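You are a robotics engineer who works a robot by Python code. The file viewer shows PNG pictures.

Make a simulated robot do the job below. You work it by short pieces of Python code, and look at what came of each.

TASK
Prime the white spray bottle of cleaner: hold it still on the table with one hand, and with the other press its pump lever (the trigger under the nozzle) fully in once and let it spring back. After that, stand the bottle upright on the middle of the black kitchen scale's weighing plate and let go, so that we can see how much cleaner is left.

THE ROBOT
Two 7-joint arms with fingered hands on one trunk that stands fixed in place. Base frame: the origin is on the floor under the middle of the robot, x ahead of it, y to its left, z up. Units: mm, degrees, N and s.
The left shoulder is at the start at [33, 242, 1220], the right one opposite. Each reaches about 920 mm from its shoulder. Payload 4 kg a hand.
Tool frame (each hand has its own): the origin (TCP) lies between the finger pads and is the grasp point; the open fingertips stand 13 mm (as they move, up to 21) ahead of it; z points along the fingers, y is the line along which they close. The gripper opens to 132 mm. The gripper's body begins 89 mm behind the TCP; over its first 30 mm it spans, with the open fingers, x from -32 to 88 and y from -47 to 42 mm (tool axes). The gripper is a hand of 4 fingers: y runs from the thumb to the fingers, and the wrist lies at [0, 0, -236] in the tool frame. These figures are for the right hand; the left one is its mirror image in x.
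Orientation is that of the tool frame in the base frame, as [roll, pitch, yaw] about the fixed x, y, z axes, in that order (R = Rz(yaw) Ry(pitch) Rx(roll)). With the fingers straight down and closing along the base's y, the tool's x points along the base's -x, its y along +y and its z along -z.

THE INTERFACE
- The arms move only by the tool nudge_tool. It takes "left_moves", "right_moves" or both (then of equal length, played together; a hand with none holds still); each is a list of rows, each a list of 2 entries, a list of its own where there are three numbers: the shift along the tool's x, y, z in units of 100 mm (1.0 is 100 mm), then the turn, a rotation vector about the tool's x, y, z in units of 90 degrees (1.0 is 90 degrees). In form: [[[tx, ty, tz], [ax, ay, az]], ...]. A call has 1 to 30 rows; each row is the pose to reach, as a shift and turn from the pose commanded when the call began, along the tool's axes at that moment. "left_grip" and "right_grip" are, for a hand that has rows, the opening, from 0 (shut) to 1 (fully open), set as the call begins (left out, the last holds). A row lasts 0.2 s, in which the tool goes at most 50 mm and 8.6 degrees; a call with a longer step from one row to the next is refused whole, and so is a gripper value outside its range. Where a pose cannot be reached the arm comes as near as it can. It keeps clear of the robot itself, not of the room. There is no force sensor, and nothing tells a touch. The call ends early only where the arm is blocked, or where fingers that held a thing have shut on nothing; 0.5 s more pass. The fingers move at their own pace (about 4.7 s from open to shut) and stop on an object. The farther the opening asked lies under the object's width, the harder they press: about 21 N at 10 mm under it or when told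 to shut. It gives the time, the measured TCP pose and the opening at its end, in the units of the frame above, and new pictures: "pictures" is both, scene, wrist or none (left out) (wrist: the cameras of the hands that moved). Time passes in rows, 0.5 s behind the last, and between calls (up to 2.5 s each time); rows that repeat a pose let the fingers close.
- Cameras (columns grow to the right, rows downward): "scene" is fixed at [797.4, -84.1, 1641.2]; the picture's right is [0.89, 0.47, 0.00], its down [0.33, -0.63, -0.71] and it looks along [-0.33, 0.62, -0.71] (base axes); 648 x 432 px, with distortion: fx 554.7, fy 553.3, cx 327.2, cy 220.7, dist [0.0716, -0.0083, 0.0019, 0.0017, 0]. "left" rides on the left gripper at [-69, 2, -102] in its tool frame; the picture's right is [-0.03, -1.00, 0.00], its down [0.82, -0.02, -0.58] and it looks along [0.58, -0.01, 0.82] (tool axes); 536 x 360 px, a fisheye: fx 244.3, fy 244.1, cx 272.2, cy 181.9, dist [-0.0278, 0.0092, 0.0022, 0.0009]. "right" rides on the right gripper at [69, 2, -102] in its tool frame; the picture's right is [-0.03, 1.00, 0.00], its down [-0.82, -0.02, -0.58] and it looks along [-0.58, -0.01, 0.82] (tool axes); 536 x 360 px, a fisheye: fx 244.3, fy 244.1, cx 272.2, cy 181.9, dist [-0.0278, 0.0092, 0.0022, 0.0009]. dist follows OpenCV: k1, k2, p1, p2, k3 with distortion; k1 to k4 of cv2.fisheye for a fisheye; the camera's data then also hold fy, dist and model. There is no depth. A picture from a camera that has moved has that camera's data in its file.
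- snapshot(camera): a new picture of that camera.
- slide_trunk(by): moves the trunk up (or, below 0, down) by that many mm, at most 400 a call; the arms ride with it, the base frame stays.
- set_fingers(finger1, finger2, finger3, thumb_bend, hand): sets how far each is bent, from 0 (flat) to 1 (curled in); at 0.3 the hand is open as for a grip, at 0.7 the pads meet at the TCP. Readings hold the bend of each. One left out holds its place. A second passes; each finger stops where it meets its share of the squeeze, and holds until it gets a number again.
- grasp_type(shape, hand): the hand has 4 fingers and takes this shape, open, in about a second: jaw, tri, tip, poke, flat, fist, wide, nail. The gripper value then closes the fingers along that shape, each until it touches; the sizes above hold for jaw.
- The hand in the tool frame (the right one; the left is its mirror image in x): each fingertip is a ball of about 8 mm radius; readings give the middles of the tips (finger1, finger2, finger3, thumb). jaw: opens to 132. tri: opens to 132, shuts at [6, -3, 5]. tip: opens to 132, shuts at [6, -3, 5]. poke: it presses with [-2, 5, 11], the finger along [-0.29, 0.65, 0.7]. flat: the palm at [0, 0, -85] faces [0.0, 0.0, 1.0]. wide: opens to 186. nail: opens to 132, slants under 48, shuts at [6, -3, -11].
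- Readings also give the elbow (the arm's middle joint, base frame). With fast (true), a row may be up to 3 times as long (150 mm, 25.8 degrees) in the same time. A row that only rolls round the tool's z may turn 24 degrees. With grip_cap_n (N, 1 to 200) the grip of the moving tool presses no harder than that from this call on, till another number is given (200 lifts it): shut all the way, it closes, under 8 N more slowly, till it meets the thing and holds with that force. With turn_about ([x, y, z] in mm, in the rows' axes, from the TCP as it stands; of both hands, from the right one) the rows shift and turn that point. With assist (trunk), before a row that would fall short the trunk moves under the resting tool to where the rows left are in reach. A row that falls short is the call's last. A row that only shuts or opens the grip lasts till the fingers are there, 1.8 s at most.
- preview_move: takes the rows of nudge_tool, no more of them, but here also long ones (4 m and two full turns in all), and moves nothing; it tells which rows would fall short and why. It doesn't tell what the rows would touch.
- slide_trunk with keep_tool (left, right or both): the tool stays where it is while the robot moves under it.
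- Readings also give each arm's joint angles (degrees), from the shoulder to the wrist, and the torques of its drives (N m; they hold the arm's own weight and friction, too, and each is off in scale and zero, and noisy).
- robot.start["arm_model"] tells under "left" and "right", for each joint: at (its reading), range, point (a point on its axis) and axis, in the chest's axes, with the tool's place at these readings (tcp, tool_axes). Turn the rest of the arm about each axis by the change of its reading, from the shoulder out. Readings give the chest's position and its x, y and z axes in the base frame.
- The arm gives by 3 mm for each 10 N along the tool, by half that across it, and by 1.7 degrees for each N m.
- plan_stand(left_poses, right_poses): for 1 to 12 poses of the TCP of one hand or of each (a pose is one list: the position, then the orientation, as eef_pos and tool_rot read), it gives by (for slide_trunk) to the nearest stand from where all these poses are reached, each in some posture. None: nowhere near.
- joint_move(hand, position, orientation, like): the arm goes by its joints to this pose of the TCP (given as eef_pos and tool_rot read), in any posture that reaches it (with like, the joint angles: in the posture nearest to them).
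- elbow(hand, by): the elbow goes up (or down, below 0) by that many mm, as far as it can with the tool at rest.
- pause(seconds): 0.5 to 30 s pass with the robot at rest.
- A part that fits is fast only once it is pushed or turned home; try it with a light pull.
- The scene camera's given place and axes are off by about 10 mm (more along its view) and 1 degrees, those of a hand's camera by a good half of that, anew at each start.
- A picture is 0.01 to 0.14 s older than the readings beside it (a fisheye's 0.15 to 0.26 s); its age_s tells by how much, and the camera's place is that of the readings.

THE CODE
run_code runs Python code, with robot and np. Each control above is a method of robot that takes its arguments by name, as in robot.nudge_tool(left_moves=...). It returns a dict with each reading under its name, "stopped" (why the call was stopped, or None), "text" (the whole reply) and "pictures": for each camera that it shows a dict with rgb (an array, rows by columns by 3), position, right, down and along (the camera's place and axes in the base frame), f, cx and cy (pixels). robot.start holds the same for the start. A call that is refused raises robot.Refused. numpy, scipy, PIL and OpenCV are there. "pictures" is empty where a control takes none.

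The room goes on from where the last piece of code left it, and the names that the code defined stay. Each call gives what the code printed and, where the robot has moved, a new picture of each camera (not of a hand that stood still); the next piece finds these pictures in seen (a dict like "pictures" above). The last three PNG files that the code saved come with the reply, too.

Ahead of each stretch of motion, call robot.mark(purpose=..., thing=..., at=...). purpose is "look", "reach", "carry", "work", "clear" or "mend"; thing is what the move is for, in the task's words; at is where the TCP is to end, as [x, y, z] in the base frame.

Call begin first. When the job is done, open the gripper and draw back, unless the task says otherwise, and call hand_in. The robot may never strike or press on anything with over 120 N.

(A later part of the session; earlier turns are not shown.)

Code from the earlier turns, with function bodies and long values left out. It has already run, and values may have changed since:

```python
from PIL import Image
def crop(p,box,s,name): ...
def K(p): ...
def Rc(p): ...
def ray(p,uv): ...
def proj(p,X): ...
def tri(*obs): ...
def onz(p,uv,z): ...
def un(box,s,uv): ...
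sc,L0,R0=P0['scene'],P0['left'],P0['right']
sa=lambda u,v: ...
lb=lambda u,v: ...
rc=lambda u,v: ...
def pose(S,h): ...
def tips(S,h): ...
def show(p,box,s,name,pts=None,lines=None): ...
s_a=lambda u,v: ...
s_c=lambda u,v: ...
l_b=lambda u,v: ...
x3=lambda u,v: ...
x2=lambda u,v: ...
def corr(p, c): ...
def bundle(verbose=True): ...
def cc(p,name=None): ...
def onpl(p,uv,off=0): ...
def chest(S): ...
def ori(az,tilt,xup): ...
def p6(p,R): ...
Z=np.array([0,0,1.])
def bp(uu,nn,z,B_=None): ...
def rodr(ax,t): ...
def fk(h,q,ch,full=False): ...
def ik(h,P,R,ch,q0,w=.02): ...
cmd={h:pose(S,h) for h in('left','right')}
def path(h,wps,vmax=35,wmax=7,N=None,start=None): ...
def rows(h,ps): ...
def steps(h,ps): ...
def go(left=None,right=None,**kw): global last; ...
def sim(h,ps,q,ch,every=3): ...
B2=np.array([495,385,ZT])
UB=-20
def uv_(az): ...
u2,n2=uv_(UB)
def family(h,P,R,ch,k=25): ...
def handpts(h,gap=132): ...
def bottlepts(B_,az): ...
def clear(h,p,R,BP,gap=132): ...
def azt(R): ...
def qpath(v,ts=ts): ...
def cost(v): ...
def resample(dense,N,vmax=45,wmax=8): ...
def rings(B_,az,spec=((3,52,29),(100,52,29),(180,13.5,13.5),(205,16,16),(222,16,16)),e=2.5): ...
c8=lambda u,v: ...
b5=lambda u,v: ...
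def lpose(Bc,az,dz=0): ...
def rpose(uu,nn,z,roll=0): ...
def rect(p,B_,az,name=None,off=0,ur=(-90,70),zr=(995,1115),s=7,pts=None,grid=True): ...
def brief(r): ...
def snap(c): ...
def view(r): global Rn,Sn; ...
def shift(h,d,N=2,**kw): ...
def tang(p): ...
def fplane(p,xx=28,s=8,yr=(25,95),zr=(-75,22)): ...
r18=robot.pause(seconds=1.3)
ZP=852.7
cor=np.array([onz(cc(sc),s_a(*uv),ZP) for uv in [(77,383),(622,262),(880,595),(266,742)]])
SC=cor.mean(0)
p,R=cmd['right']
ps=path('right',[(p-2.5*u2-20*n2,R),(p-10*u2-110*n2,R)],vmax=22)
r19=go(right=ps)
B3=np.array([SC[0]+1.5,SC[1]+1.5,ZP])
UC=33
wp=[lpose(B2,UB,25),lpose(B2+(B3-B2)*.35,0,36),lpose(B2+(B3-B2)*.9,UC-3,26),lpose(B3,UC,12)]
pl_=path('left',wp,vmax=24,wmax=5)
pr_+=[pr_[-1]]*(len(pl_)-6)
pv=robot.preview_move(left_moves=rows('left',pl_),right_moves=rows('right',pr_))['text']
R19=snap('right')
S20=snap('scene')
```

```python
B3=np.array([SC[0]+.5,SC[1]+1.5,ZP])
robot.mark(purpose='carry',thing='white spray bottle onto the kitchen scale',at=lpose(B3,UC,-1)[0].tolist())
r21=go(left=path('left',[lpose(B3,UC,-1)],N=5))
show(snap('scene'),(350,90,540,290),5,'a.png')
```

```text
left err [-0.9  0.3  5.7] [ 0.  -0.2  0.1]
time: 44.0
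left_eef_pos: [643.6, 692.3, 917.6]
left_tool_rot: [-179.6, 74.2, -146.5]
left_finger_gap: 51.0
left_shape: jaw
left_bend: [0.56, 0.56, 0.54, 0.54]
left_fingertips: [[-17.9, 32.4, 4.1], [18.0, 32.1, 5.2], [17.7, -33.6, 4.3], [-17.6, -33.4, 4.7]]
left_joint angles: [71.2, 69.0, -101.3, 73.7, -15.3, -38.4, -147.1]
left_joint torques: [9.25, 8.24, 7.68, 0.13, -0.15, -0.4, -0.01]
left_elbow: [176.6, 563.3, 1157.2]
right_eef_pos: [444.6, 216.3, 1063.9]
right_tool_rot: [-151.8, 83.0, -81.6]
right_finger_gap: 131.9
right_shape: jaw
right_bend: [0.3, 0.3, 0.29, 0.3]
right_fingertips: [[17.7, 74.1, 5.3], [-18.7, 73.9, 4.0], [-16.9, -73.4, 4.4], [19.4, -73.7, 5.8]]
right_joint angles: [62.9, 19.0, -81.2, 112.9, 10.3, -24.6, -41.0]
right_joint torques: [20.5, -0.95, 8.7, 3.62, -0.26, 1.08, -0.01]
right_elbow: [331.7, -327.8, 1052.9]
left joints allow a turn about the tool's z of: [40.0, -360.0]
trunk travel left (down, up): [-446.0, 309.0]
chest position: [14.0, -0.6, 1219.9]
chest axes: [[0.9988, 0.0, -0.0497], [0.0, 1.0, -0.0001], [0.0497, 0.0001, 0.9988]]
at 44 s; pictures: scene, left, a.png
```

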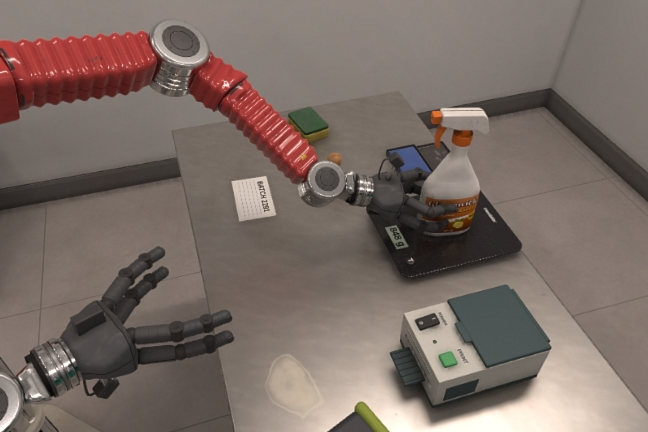

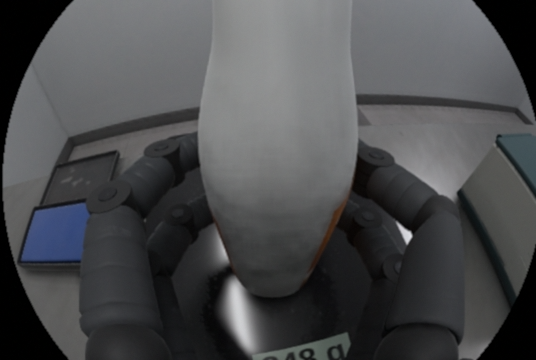

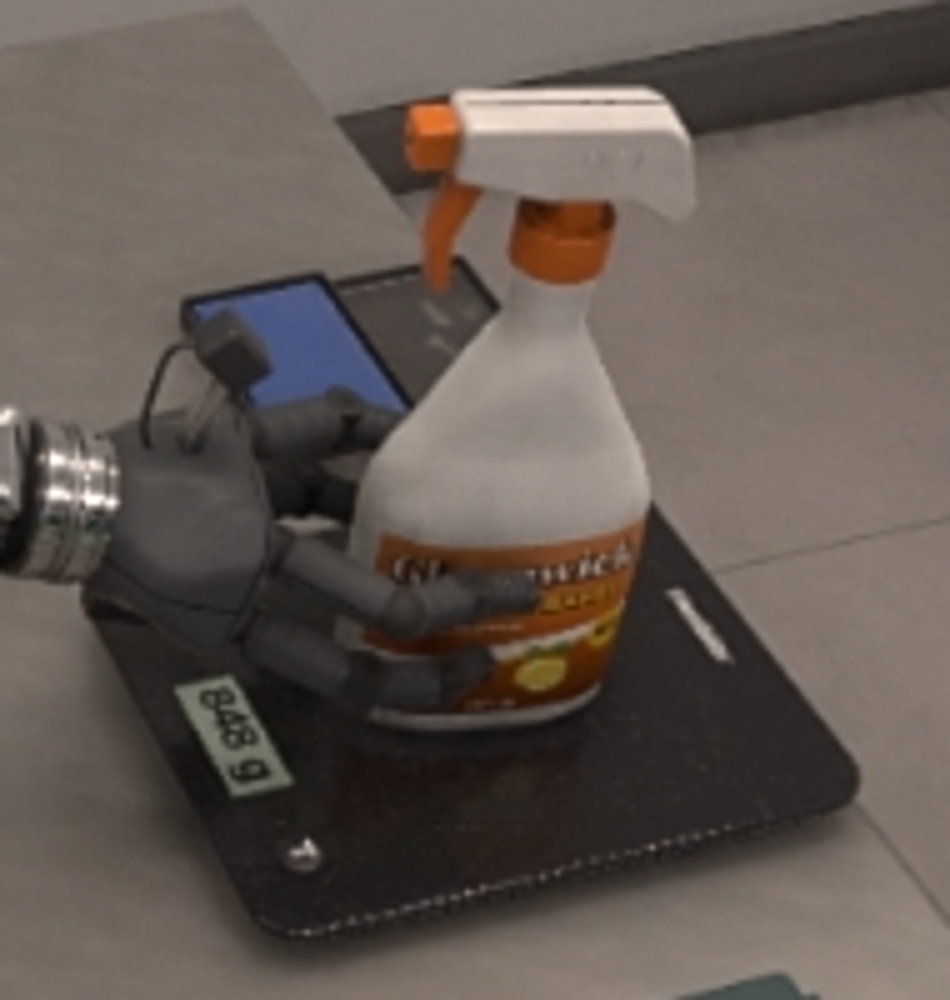

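```python
u3,n3=uv_(UC); p,R=cmd['left']
ps=[(p,R)]*5+path('left',[(p-70*u3+10*Z,R),(p-175*u3+40*Z,R)],vmax=25)
pv=robot.preview_move(left_moves=rows('left',ps))['text'];print(pv); assert pv.startswith('every')
robot.mark(purpose='clear',thing='white spray bottle',at=ps[-1][0].tolist())
r22=go(left=ps,left_grip=1.0)
S22=snap('scene')
show(cc(S22),(350,90,540,290),5,'a.png',[SC],rings(SC,UC)+[cor[[0,1,2,3,0]]])
Image.fromarray(np.clip(abs(S22['rgb'].astype(int)-sc['rgb'])*3,0,255).astype(np.uint8)).save('b.png')
```

```text
every row is in reach
left fingertips at the last pose, as now bent (base frame): [[488.0, 628.0, 969.0], [479.0, 623.0, 935.0], [515.0, 568.0, 935.0], [524.0, 573.0, 969.0]]
left err [ 0.1 -0.3  2.1] [ 0.1 -0.3  0. ]
time: 50.0
left_eef_pos: [497.9, 596.4, 954.0]
left_tool_rot: [-179.7, 74.3, -146.7]
left_finger_gap: 131.3
left_shape: jaw
left_bend: [0.3, 0.3, 0.3, 0.3]
left_fingertips: [[-18.1, 74.6, 4.1], [18.4, 74.8, 4.7], [18.2, -73.8, 4.7], [-18.0, -74.2, 4.6]]
left_joint angles: [67.4, 89.2, -101.0, 116.7, -17.2, -61.5, -151.8]
left_joint torques: [5.22, 9.34, 8.2, 1.3, -0.87, -0.61, 0.16]
left_elbow: [58.8, 598.2, 1200.8]
right_eef_pos: [444.7, 216.0, 1064.3]
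right_tool_rot: [-151.8, 83.0, -81.6]
right_finger_gap: 131.9
right_shape: jaw
right_bend: [0.3, 0.3, 0.29, 0.3]
right_fingertips: [[17.7, 74.1, 5.3], [-18.7, 73.9, 4.0], [-16.9, -73.4, 4.4], [19.4, -73.7, 5.8]]
right_joint angles: [62.9, 19.0, -81.2, 112.9, 10.4, -24.6, -41.0]
right_joint torques: [21.18, -0.91, 8.75, 3.79, -0.24, 1.07, 0.0]
right_elbow: [331.7, -327.8, 1052.9]
left joints allow a turn about the tool's z of: [20.0, -320.0]
trunk travel left (down, up): [-446.0, 309.0]
chest position: [13.8, -0.6, 1219.8]
chest axes: [[0.9988, 0.0, -0.0497], [0.0, 1.0, -0.0001], [0.0497, 0.0001, 0.9988]]
at 50 s; pictures: scene, left, a.png, b.png
```

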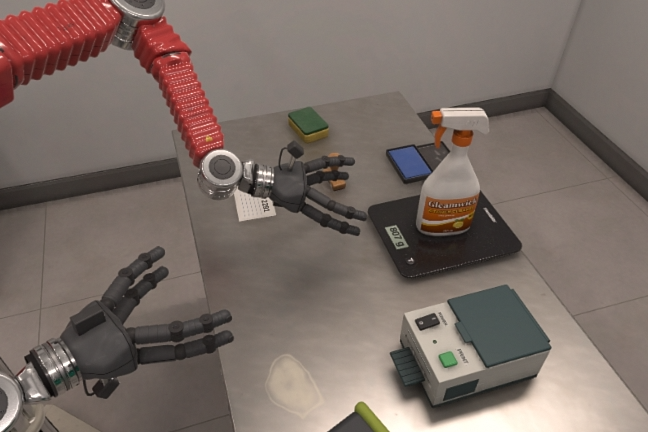

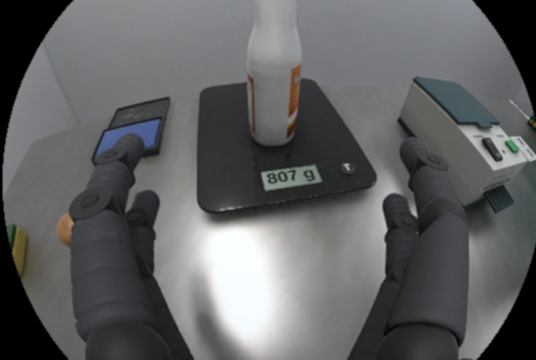

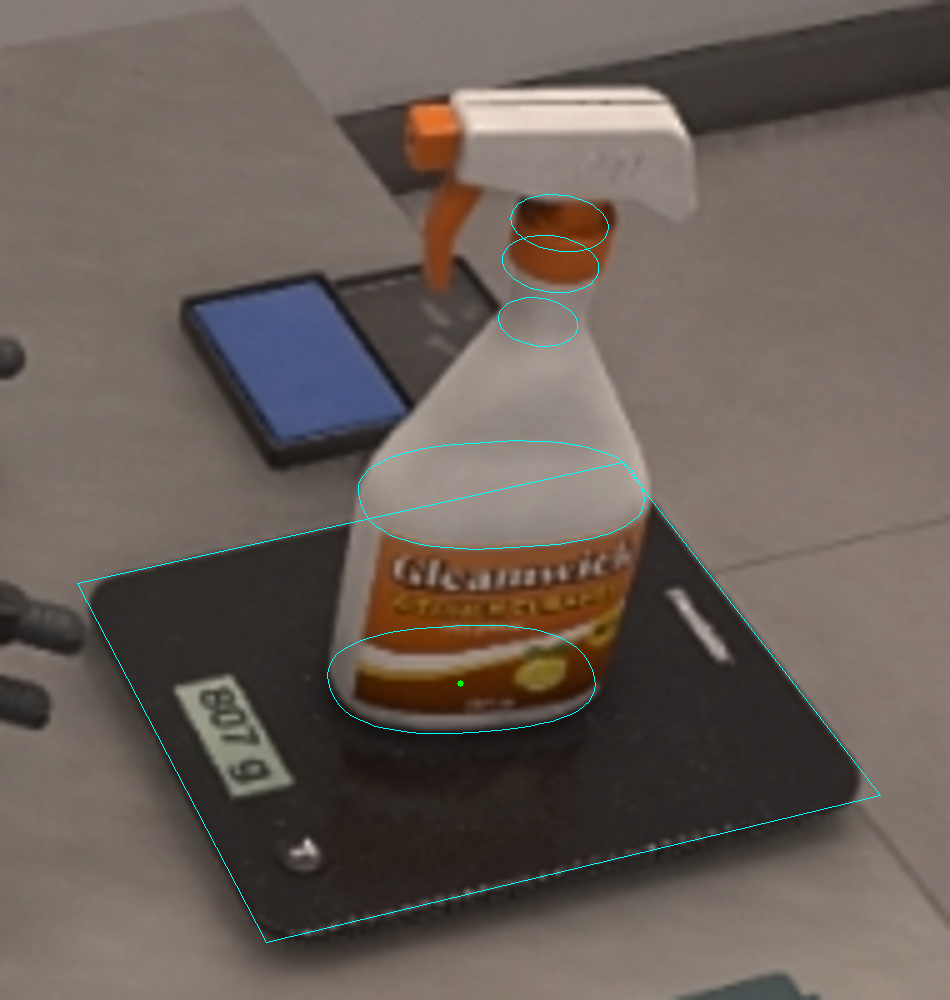

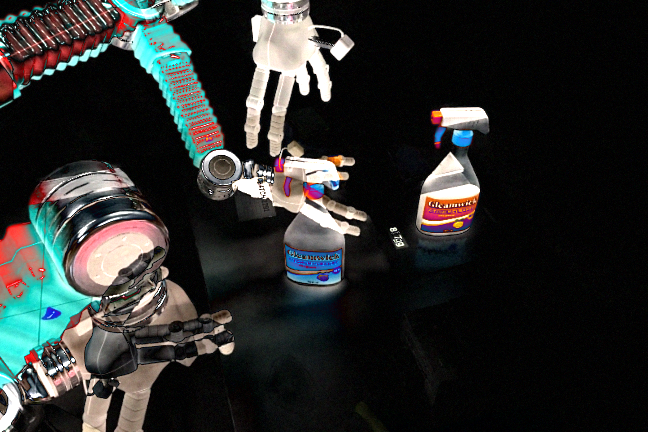

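Request:
hand_in()

```text
Handed in.
```

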